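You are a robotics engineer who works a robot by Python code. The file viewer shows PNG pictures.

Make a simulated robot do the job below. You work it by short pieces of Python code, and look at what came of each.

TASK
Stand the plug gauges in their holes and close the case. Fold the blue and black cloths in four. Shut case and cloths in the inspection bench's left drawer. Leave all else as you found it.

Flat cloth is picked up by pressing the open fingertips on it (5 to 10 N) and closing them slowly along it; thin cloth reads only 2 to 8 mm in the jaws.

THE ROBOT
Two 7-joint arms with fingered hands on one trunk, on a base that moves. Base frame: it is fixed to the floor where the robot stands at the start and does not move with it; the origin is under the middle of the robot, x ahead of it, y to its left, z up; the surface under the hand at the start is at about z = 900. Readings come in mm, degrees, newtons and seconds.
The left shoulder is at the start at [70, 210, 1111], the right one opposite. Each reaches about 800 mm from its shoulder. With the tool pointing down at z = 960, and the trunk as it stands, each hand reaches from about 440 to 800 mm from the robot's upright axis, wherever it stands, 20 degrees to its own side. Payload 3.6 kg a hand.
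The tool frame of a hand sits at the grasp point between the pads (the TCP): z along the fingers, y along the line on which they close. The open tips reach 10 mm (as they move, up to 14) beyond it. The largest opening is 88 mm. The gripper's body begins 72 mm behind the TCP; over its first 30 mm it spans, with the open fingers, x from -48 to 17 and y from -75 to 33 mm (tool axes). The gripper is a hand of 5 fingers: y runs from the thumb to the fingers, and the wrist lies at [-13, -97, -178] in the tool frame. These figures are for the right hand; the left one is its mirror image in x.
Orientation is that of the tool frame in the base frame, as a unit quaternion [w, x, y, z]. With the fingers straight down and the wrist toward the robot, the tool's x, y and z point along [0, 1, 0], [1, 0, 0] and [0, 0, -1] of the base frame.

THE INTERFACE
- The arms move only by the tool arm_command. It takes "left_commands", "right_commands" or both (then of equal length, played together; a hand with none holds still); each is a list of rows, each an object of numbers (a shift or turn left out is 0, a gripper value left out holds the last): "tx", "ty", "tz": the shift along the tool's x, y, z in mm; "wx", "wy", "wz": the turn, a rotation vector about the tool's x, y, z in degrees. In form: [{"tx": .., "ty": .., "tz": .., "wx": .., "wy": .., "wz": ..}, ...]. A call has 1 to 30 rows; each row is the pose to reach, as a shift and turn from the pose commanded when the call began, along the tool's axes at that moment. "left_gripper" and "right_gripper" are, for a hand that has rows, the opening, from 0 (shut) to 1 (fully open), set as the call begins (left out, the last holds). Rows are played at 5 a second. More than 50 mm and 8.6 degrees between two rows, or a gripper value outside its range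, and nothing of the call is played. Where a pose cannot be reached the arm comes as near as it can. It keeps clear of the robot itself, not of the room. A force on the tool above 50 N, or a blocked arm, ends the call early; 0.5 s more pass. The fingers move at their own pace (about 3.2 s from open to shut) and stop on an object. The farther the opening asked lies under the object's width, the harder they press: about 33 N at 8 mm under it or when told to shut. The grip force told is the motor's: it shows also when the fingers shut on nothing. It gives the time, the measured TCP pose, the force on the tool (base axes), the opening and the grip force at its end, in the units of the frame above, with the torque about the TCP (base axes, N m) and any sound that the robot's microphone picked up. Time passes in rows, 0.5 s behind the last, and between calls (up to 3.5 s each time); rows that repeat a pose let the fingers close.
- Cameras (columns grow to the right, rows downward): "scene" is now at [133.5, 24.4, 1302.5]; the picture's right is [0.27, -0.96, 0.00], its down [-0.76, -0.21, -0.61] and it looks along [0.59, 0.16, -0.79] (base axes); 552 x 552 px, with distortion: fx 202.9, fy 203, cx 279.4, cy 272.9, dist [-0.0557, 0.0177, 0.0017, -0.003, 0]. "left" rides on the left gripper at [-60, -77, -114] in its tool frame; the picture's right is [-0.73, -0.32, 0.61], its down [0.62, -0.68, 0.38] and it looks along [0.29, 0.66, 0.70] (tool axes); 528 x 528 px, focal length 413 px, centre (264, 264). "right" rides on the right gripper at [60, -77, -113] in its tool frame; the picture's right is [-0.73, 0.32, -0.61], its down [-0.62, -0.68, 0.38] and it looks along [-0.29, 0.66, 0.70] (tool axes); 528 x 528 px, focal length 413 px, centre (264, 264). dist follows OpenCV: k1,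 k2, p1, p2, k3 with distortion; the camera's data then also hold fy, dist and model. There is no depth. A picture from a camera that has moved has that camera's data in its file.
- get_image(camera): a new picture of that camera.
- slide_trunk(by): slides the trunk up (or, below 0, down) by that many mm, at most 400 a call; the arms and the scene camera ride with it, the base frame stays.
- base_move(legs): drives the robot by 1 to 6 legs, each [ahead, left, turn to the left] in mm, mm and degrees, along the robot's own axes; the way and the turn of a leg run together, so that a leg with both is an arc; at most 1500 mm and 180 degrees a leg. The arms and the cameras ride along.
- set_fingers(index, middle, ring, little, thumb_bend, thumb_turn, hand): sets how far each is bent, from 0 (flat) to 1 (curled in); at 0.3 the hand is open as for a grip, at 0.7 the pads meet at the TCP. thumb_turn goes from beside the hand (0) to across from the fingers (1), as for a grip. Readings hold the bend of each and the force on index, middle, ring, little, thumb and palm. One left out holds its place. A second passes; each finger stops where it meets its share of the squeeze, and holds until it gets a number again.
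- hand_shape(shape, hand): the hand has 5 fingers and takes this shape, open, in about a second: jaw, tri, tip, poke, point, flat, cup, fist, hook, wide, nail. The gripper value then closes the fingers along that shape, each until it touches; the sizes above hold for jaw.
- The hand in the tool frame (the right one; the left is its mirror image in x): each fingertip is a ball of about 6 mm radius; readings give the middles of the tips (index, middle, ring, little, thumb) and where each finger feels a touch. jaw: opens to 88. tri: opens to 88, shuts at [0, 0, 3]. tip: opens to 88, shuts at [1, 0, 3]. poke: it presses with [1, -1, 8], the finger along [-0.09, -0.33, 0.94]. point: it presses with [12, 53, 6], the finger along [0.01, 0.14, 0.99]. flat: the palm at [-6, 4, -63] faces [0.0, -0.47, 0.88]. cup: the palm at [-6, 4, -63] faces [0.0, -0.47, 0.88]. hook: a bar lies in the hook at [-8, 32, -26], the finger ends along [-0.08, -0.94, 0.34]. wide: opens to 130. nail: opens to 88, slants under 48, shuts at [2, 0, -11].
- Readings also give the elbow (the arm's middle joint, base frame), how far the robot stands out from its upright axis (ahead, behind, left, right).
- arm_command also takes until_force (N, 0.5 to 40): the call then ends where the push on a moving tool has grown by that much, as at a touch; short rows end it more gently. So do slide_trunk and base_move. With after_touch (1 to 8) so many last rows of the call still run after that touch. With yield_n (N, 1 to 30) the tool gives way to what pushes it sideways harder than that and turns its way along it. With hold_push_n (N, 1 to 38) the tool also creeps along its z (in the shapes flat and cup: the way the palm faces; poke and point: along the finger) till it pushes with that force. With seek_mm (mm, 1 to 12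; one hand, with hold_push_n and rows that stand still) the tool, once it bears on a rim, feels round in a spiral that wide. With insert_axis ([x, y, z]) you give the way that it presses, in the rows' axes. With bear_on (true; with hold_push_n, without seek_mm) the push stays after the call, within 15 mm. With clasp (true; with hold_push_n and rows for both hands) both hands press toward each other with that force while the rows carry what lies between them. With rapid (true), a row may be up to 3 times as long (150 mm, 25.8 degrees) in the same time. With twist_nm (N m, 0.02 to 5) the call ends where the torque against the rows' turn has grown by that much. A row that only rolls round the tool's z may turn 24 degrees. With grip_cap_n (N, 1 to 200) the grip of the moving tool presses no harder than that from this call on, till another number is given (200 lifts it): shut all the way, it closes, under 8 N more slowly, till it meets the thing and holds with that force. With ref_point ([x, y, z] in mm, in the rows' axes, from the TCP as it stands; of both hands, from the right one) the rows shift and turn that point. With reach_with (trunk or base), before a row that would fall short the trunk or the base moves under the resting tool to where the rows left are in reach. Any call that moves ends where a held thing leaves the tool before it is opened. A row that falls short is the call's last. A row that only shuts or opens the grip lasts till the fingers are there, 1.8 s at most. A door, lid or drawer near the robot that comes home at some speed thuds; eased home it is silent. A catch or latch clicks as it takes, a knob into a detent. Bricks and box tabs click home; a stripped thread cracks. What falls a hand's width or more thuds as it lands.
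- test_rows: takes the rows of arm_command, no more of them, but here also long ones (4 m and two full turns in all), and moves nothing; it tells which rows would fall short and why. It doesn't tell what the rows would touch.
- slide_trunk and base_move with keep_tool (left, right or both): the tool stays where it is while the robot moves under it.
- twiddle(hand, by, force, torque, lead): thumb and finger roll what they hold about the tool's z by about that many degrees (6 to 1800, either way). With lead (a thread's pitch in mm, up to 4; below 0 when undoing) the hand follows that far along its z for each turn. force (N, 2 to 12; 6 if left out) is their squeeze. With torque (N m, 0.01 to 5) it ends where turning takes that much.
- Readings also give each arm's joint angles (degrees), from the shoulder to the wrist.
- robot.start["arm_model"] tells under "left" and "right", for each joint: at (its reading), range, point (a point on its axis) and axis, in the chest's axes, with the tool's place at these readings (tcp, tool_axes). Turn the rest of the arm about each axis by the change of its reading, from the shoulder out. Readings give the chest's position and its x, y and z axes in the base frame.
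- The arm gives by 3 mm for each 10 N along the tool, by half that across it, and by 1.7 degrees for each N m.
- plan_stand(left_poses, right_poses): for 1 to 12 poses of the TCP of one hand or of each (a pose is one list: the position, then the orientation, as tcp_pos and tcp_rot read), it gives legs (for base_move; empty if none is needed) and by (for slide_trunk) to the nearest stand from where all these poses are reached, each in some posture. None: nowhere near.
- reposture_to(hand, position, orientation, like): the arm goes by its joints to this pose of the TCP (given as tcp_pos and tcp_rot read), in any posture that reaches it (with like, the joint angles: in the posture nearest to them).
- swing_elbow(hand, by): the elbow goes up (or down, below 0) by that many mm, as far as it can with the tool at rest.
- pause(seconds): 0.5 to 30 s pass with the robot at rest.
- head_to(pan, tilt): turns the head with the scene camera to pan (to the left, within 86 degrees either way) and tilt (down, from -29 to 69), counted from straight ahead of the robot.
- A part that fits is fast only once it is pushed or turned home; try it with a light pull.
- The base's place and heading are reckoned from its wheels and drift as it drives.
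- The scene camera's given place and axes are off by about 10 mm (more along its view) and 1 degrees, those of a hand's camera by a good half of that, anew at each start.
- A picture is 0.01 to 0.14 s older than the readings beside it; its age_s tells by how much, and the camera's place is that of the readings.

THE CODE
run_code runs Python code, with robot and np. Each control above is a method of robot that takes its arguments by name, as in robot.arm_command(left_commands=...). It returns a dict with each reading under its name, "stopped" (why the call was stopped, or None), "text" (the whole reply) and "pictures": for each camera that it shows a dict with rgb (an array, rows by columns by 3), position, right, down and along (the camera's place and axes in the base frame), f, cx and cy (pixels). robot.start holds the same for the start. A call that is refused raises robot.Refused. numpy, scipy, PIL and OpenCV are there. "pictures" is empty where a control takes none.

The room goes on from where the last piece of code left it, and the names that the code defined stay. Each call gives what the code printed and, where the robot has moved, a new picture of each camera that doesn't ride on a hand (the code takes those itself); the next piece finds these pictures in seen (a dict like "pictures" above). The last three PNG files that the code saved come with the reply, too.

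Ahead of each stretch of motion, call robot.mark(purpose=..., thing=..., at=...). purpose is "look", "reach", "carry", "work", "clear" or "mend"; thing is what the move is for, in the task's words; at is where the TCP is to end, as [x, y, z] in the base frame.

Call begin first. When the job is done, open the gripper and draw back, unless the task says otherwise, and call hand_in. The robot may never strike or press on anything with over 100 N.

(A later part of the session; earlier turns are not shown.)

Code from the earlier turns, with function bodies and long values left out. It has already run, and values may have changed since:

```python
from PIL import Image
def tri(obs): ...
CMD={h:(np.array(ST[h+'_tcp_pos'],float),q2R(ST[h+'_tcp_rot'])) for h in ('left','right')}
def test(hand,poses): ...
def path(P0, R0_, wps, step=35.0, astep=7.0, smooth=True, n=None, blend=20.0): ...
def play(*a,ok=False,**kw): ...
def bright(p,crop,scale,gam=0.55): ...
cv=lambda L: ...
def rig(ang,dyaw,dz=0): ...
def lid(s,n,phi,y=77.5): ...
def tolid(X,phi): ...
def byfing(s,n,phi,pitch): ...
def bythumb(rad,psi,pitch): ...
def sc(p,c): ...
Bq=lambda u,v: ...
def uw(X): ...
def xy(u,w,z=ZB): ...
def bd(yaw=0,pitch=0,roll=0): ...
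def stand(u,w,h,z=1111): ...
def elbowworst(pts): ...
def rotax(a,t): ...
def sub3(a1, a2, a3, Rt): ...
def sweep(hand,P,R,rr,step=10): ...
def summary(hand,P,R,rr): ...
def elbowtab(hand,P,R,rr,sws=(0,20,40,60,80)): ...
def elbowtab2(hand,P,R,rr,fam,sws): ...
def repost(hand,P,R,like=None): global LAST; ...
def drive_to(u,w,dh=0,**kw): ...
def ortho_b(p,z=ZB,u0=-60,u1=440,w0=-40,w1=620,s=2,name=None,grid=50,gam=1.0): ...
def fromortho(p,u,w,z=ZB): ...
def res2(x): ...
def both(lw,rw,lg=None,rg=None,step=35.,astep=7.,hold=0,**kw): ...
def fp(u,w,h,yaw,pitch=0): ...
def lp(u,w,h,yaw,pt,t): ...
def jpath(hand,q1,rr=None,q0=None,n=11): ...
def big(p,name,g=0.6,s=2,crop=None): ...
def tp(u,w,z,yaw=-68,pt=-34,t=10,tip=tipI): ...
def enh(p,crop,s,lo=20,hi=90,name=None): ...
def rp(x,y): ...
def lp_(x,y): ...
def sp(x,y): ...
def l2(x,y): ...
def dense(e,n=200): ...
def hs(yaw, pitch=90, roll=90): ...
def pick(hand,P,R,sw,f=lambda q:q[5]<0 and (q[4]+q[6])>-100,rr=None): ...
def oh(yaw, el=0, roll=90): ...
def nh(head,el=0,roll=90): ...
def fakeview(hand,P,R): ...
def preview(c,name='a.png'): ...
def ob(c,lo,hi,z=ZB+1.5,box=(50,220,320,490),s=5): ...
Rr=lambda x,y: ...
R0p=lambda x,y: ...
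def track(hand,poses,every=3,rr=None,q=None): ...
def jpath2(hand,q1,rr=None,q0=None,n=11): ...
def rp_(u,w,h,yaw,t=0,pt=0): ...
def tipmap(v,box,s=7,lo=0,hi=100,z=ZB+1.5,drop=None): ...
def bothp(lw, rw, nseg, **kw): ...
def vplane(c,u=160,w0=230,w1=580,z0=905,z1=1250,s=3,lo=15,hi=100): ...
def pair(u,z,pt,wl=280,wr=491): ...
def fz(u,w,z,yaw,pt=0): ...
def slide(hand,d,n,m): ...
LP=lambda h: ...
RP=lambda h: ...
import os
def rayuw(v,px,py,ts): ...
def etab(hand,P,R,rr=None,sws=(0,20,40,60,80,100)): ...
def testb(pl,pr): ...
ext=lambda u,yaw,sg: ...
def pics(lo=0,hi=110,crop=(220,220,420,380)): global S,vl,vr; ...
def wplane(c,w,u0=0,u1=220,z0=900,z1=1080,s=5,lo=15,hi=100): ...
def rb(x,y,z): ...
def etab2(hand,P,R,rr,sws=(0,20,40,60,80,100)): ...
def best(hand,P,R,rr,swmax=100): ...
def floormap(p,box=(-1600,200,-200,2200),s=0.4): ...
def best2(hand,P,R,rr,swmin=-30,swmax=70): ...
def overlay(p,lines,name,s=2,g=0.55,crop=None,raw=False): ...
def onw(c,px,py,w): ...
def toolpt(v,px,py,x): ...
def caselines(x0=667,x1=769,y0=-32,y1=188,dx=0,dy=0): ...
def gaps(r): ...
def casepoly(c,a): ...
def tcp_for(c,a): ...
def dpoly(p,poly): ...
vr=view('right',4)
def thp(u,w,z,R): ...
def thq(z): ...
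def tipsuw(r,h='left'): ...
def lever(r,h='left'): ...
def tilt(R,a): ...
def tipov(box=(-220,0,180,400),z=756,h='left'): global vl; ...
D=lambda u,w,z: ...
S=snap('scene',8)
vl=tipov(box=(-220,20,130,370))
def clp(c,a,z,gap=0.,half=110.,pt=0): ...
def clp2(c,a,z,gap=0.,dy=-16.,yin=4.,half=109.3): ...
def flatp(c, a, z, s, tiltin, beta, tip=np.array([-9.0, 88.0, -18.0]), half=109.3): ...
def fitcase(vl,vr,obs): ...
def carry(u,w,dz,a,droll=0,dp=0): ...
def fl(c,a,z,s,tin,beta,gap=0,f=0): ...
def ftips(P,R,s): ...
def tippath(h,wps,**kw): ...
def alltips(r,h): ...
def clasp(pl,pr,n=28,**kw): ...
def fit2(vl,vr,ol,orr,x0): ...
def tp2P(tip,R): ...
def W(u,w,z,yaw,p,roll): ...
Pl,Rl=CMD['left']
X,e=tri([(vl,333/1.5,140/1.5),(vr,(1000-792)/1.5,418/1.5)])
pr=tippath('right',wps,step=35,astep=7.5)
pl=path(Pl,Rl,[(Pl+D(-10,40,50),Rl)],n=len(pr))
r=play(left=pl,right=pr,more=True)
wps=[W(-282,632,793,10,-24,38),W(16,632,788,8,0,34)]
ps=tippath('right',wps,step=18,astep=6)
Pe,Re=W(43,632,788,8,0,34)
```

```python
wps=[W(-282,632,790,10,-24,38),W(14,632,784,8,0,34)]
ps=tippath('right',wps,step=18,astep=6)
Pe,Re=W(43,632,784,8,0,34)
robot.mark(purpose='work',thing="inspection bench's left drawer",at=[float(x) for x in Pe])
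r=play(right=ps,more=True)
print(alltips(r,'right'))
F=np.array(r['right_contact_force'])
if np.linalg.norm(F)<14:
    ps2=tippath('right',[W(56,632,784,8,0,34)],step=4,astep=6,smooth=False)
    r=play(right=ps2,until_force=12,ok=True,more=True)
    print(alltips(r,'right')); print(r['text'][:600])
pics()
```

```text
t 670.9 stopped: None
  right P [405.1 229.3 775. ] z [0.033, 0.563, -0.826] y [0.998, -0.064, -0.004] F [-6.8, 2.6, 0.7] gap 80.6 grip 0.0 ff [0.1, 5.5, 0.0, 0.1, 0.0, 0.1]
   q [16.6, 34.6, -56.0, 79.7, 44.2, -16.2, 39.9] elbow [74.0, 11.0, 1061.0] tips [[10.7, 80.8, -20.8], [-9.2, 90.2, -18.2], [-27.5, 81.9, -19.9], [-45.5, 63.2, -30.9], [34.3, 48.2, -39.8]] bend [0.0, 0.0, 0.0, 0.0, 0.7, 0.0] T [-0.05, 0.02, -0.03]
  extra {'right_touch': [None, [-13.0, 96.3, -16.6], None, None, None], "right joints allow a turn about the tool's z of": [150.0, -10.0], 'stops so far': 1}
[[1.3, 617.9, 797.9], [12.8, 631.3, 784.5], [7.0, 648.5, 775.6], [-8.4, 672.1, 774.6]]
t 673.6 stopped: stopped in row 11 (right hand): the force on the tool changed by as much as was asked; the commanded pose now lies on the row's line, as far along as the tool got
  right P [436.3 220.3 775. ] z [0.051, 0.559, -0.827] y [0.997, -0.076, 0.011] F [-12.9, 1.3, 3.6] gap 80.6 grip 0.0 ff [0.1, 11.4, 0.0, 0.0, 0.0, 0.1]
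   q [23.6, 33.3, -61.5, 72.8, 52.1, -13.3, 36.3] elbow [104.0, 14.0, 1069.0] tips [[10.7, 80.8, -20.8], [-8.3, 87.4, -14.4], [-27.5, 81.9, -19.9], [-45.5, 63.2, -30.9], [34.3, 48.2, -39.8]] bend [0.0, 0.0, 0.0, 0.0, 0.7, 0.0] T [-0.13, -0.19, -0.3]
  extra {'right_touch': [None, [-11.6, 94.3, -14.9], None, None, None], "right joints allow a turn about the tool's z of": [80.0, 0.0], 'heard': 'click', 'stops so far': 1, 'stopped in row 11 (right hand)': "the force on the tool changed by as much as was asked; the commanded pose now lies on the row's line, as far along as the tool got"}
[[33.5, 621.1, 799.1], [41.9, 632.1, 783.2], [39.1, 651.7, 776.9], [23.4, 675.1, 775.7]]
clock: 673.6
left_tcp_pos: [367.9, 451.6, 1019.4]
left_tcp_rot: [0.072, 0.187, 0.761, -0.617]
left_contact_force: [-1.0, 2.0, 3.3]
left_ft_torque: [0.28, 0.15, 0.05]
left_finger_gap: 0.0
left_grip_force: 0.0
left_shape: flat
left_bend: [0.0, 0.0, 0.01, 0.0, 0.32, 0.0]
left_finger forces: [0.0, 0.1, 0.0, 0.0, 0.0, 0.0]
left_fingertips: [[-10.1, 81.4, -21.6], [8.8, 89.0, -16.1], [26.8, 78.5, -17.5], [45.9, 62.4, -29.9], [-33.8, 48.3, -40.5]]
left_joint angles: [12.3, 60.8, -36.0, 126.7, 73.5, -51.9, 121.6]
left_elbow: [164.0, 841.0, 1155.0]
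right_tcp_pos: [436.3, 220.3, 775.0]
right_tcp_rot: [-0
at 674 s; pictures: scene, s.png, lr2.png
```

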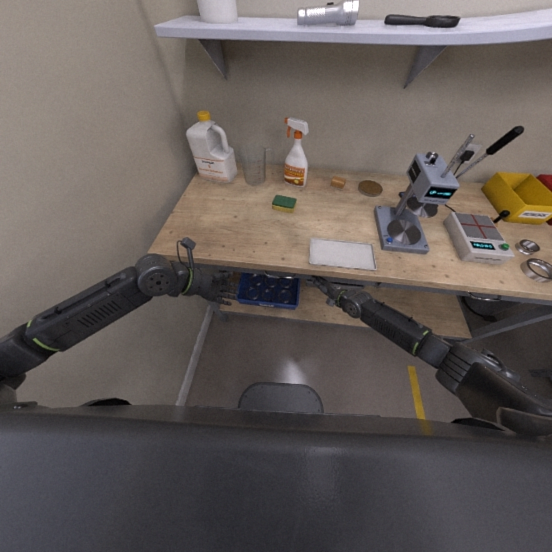

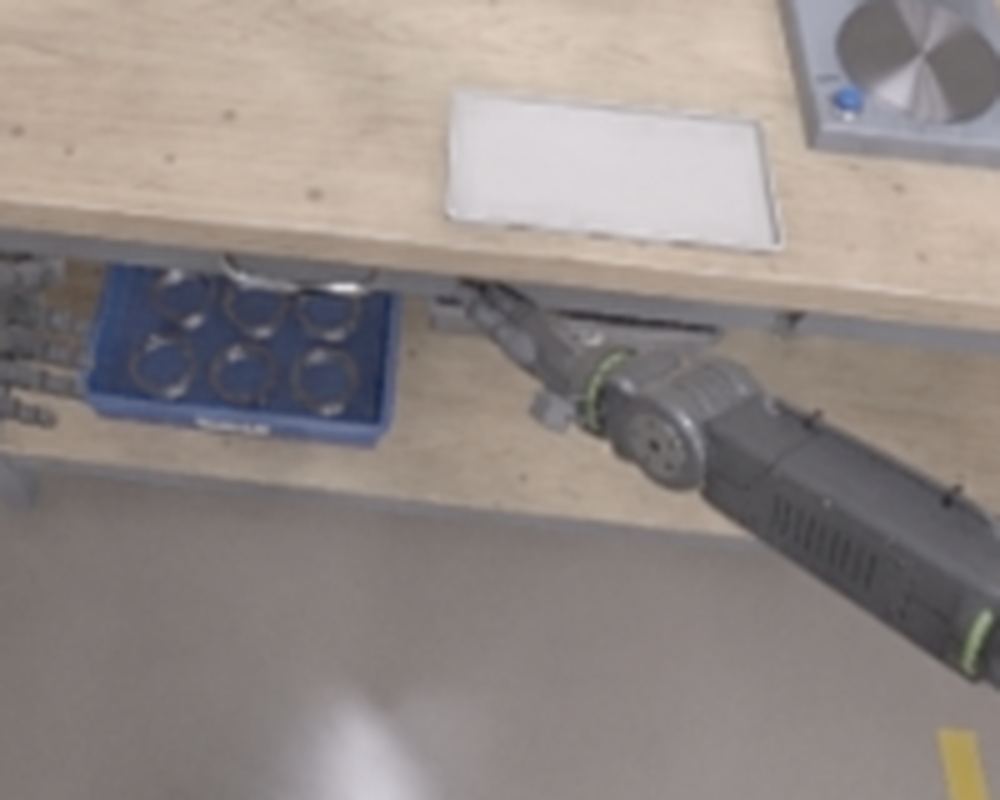

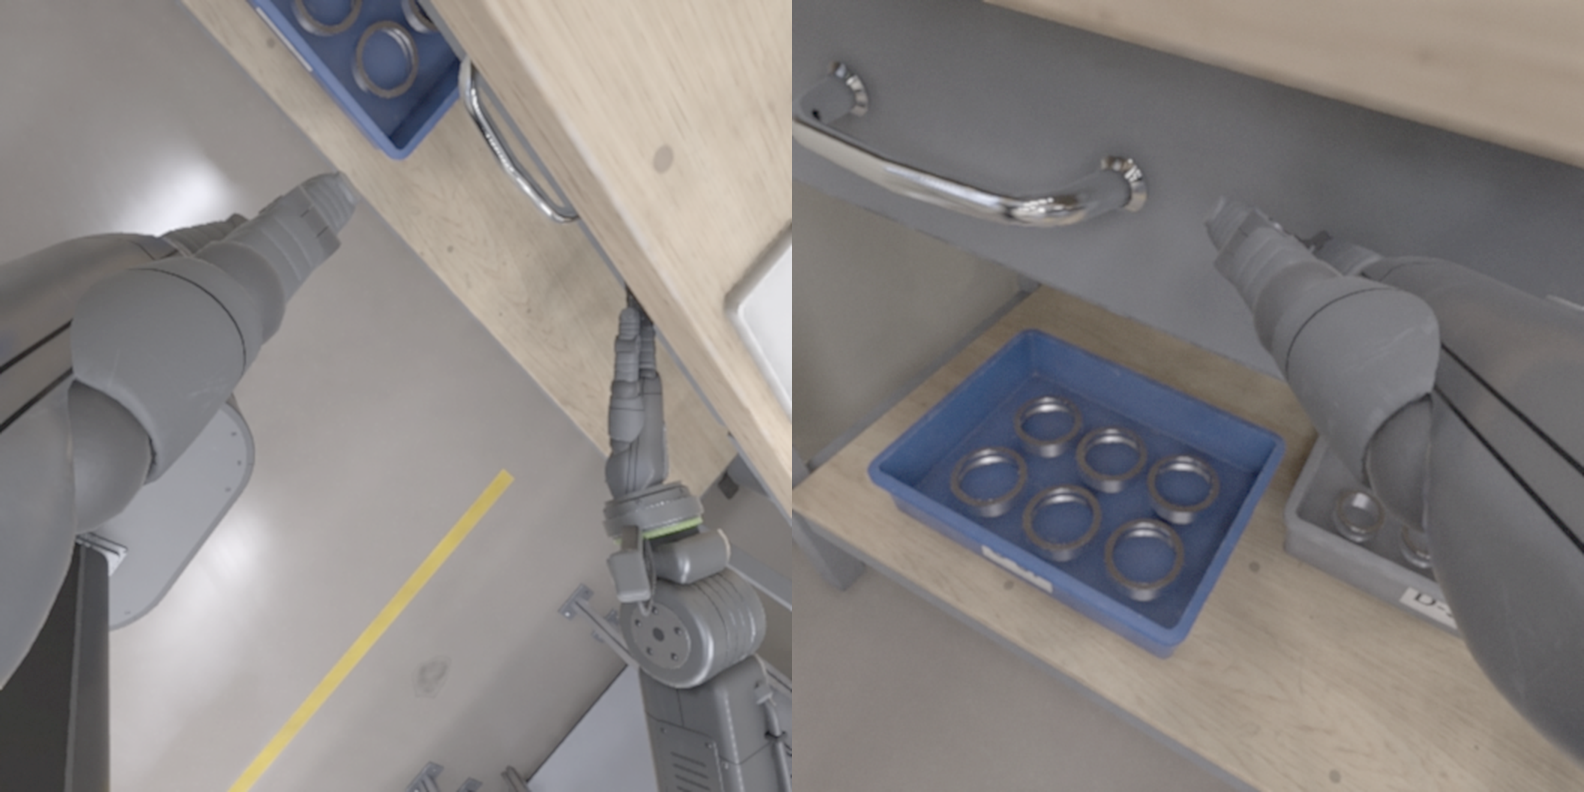

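```python
wps=[W(-60,635,786,8,-2,34),W(-160,645,825,10,-12,36)]
pb=tippath('right',wps,step=32,astep=6)
robot.mark(purpose='clear',thing="inspection bench's left drawer",at=[float(x) for x in pb[-1][0]])
r=play(right=pb,more=True)
print(alltips(r,'right'),alltips(r,'left'))
pics(crop=(150,200,520,340))
big(S,'sfull.png',0.55,2)
p0=robot.start['pictures']['scene']; Image.fromarray(p0['rgb']).resize((1104,1104),Image.LANCZOS).save('start.png')
os.remove('s.png')
```

```text
NOTE right off by [ 2.5 -0.4  2.3]
t 676.2 stopped: None
  right P [234.1 237.  834.7] z [-0.196, 0.581, -0.79] y [0.98, 0.093, -0.175] F [-0.8, 0.8, 1.0] gap 80.6 grip 0.1 ff [0.0, 0.0, 0.0, 0.1, 0.0, 0.0]
   q [-5.1, 54.2, -48.6, 114.7, 39.8, -26.7, 46.8] elbow [-28.0, -56.0, 1113.0] tips [[10.7, 80.8, -20.8], [-8.6, 89.3, -16.6], [-27.5, 81.9, -19.9], [-45.5, 63.2, -30.9], [34.3, 48.2, -39.8]] bend [0.0, 0.0, 0.0, 0.0, 0.7, 0.0] T [-0.12, 0.04, -0.16]
  extra {"right joints allow a turn about the tool's z of": [130.0, -10.0], 'stops so far': 1}
[[-167.0, 634.0, 843.2], [-157.6, 644.7, 827.1], [-160.8, 663.7, 819.9], [-172.3, 689.4, 821.3]] [[-127.3, 377.3, 953.4], [-142.1, 380.8, 938.8], [-162.6, 382.1, 942.6], [-186.9, 374.0, 953.6]]
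at 676 s; pictures: scene, lr2.png, sfull.png, start.png
```

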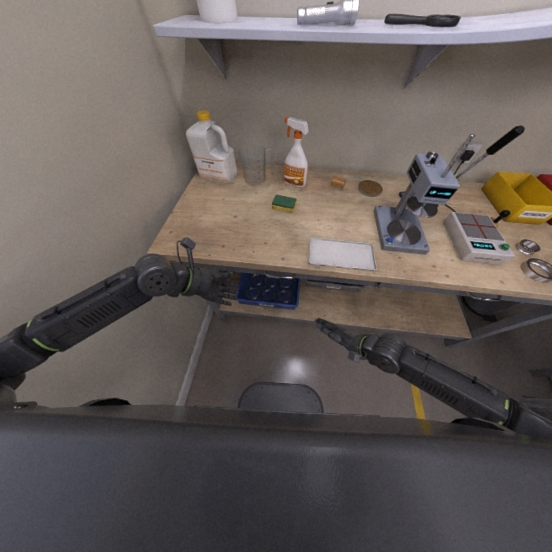

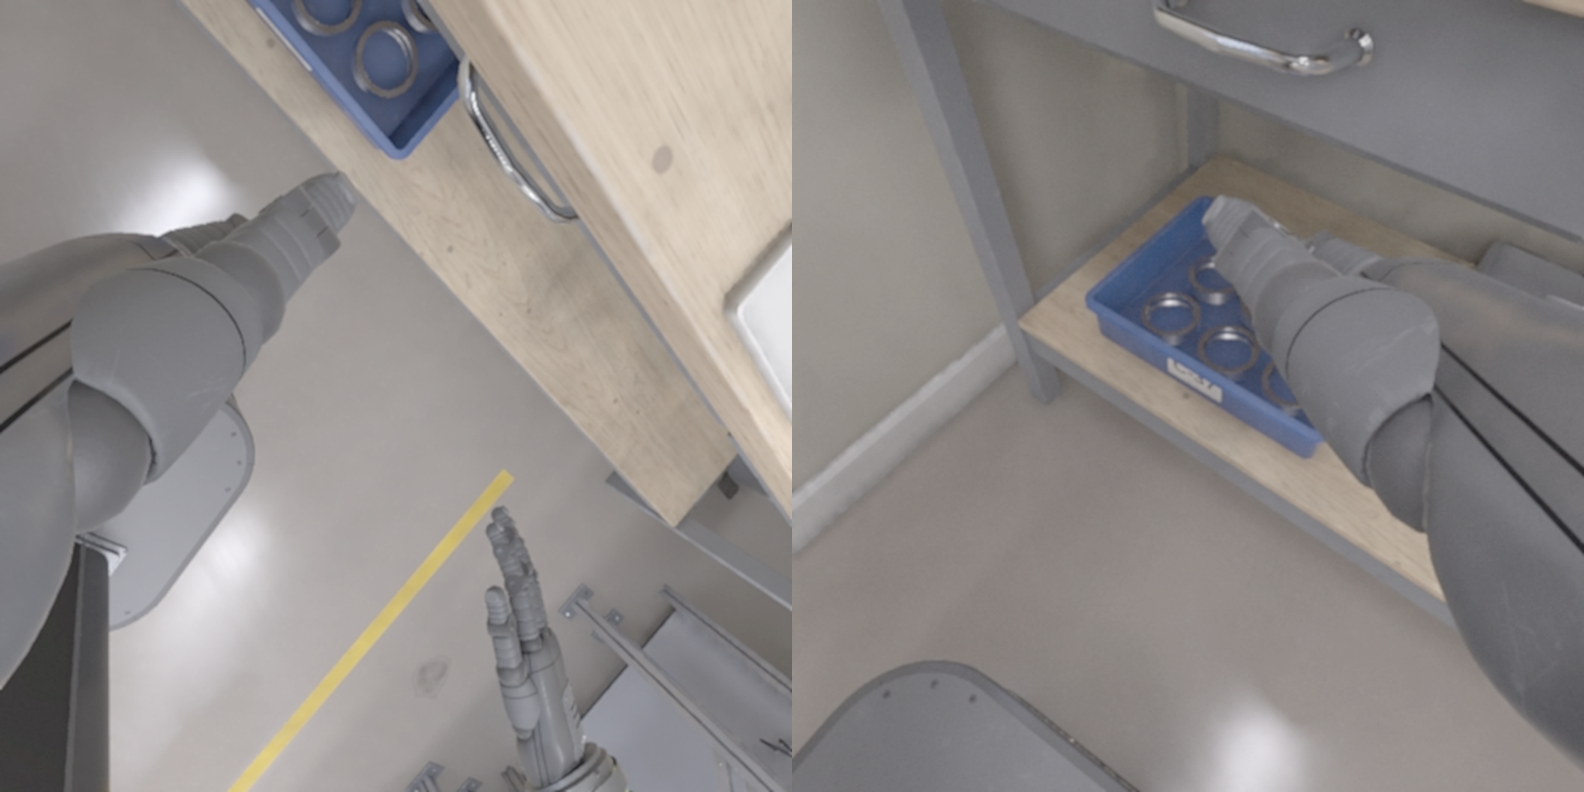

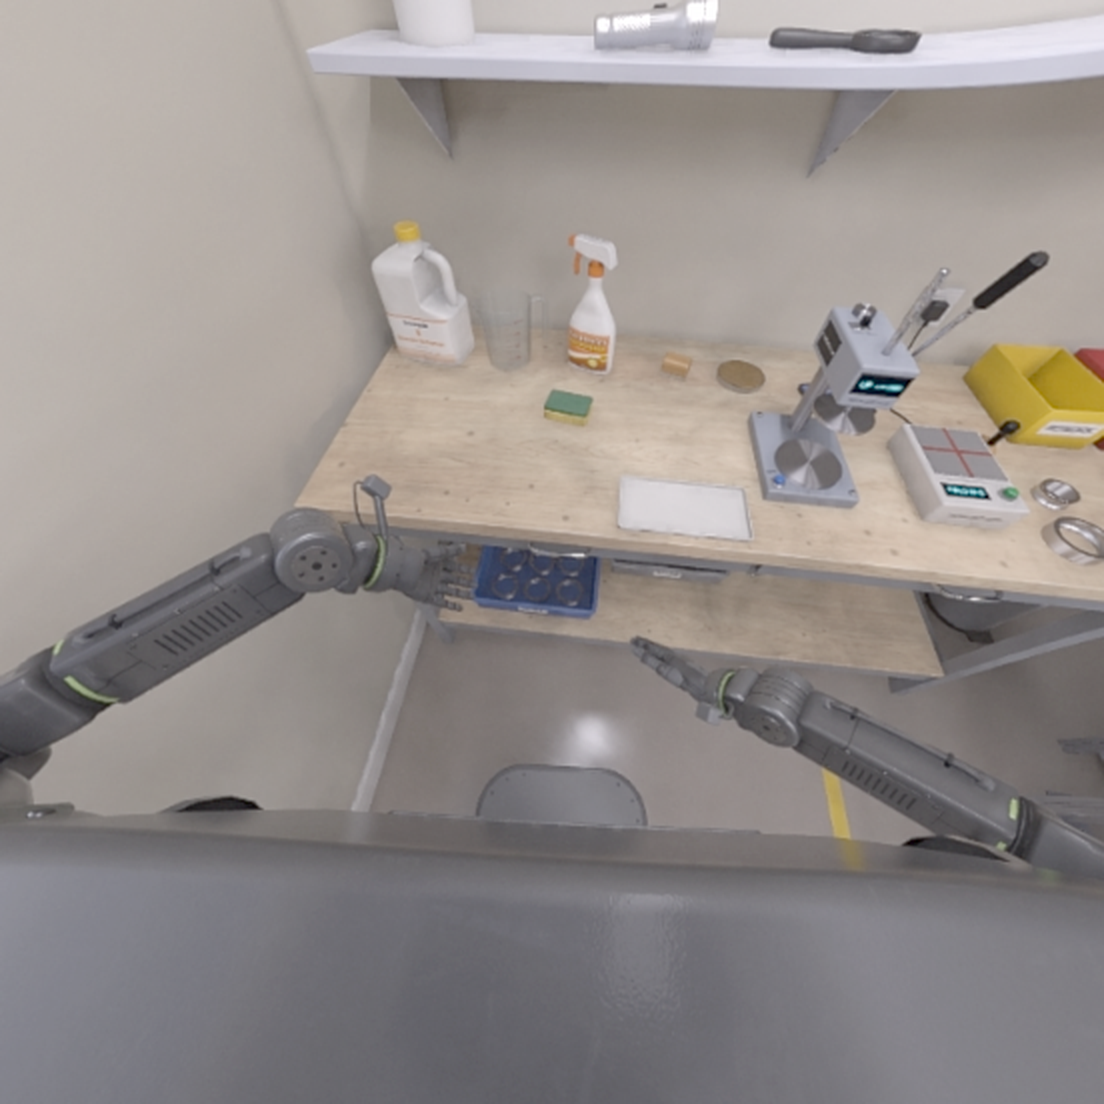

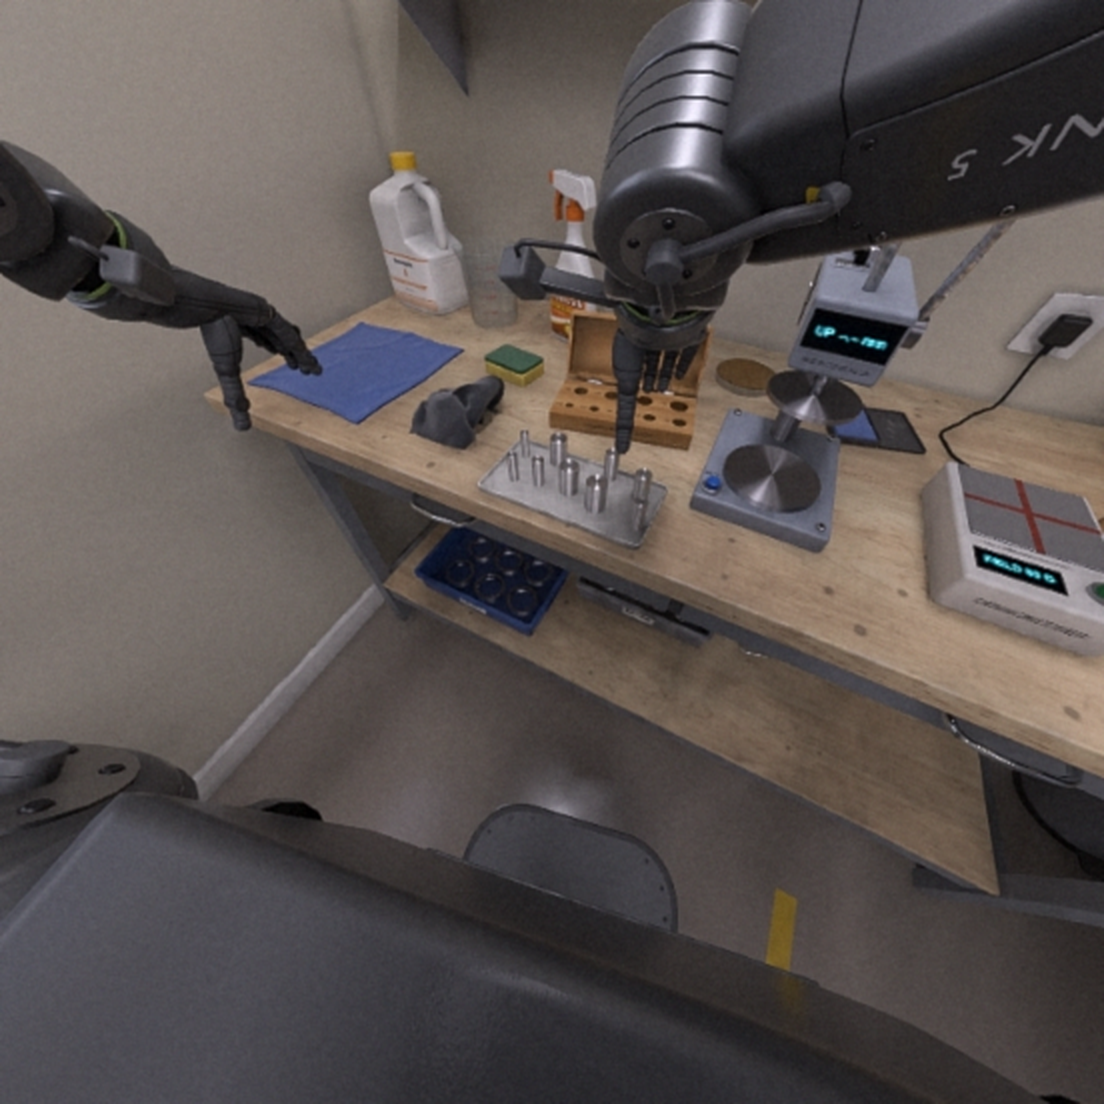

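```python
Pl,Rl=CMD['left']
pl=path(Pl,Rl,[(Pl+D(-40,15,-10),Rl)],n=4)
track('left',pl,1)
t=test('left',pl); print(t[:60])
if t.startswith('every row'):
    robot.mark(purpose='clear',thing="inspection bench's left drawer",at=[float(x) for x in pl[-1][0]])
    r=play(left=pl,lg=1,more=True)
    print(np.round(uw(np.array(r['left_elbow']))),r['left_finger_gap'],r['right_finger_gap'])
```

```text
0 [-169.  420. 1017.] [11, 61, -36, 127, 73, -51, 122] err 0.0 m 17 elb [-448.   80. 1158.]
1 [-182.  425. 1014.] [9, 62, -36, 130, 70, -50, 124] err 0.0 m 14 elb [-456.   79. 1158.]
2 [-195.  430. 1010.] [6, 62, -35, 132, 67, -49, 125] err 0.0 m 12 elb [-464.   79. 1157.]
3 [-201.  433. 1009.] [4, 62, -34, 133, 66, -49, 126] err 0.0 m 11 elb [-469.   80. 1154.]
every row is in reach
left fingertips at the last pose, as n
t 677.5 stopped: None
  left P [ 327.1  444.6 1009.3] z [-0.123, -0.966, -0.228] y [0.372, 0.169, -0.913] F [-0.6, 1.9, 2.8] gap 0.0 grip 0.0 ff [0.0, 0.0, 0.0, 0.1, 0.1, 0.0]
   q [5.5, 62.9, -36.7, 133.2, 65.4, -48.2, 127.2] elbow [145.0, 850.0, 1159.0] tips [[-10.1, 81.4, -21.6], [8.8, 89.0, -16.1], [26.8, 78.5, -17.5], [45.9, 62.4, -29.9], [-33.8, 48.3, -40.5]] bend [0.0, 0.0, 0.01, 0.0, 0.32, 0.0] T [0.23, 0.16, 0.01]
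  extra {"left joints allow a turn about the tool's z of": [180.0, -130.0], 'stops so far': 1}
[-464.   75. 1159.] 0.0 80.6
at 677 s; pictures: scene
```

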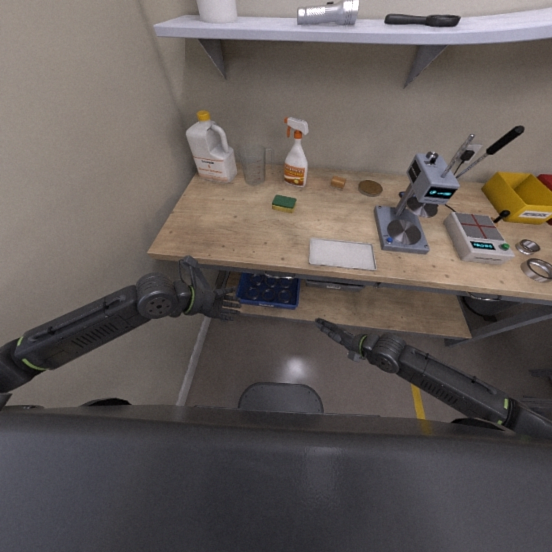

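Request:
hand_in()

```text
Handed in.
```

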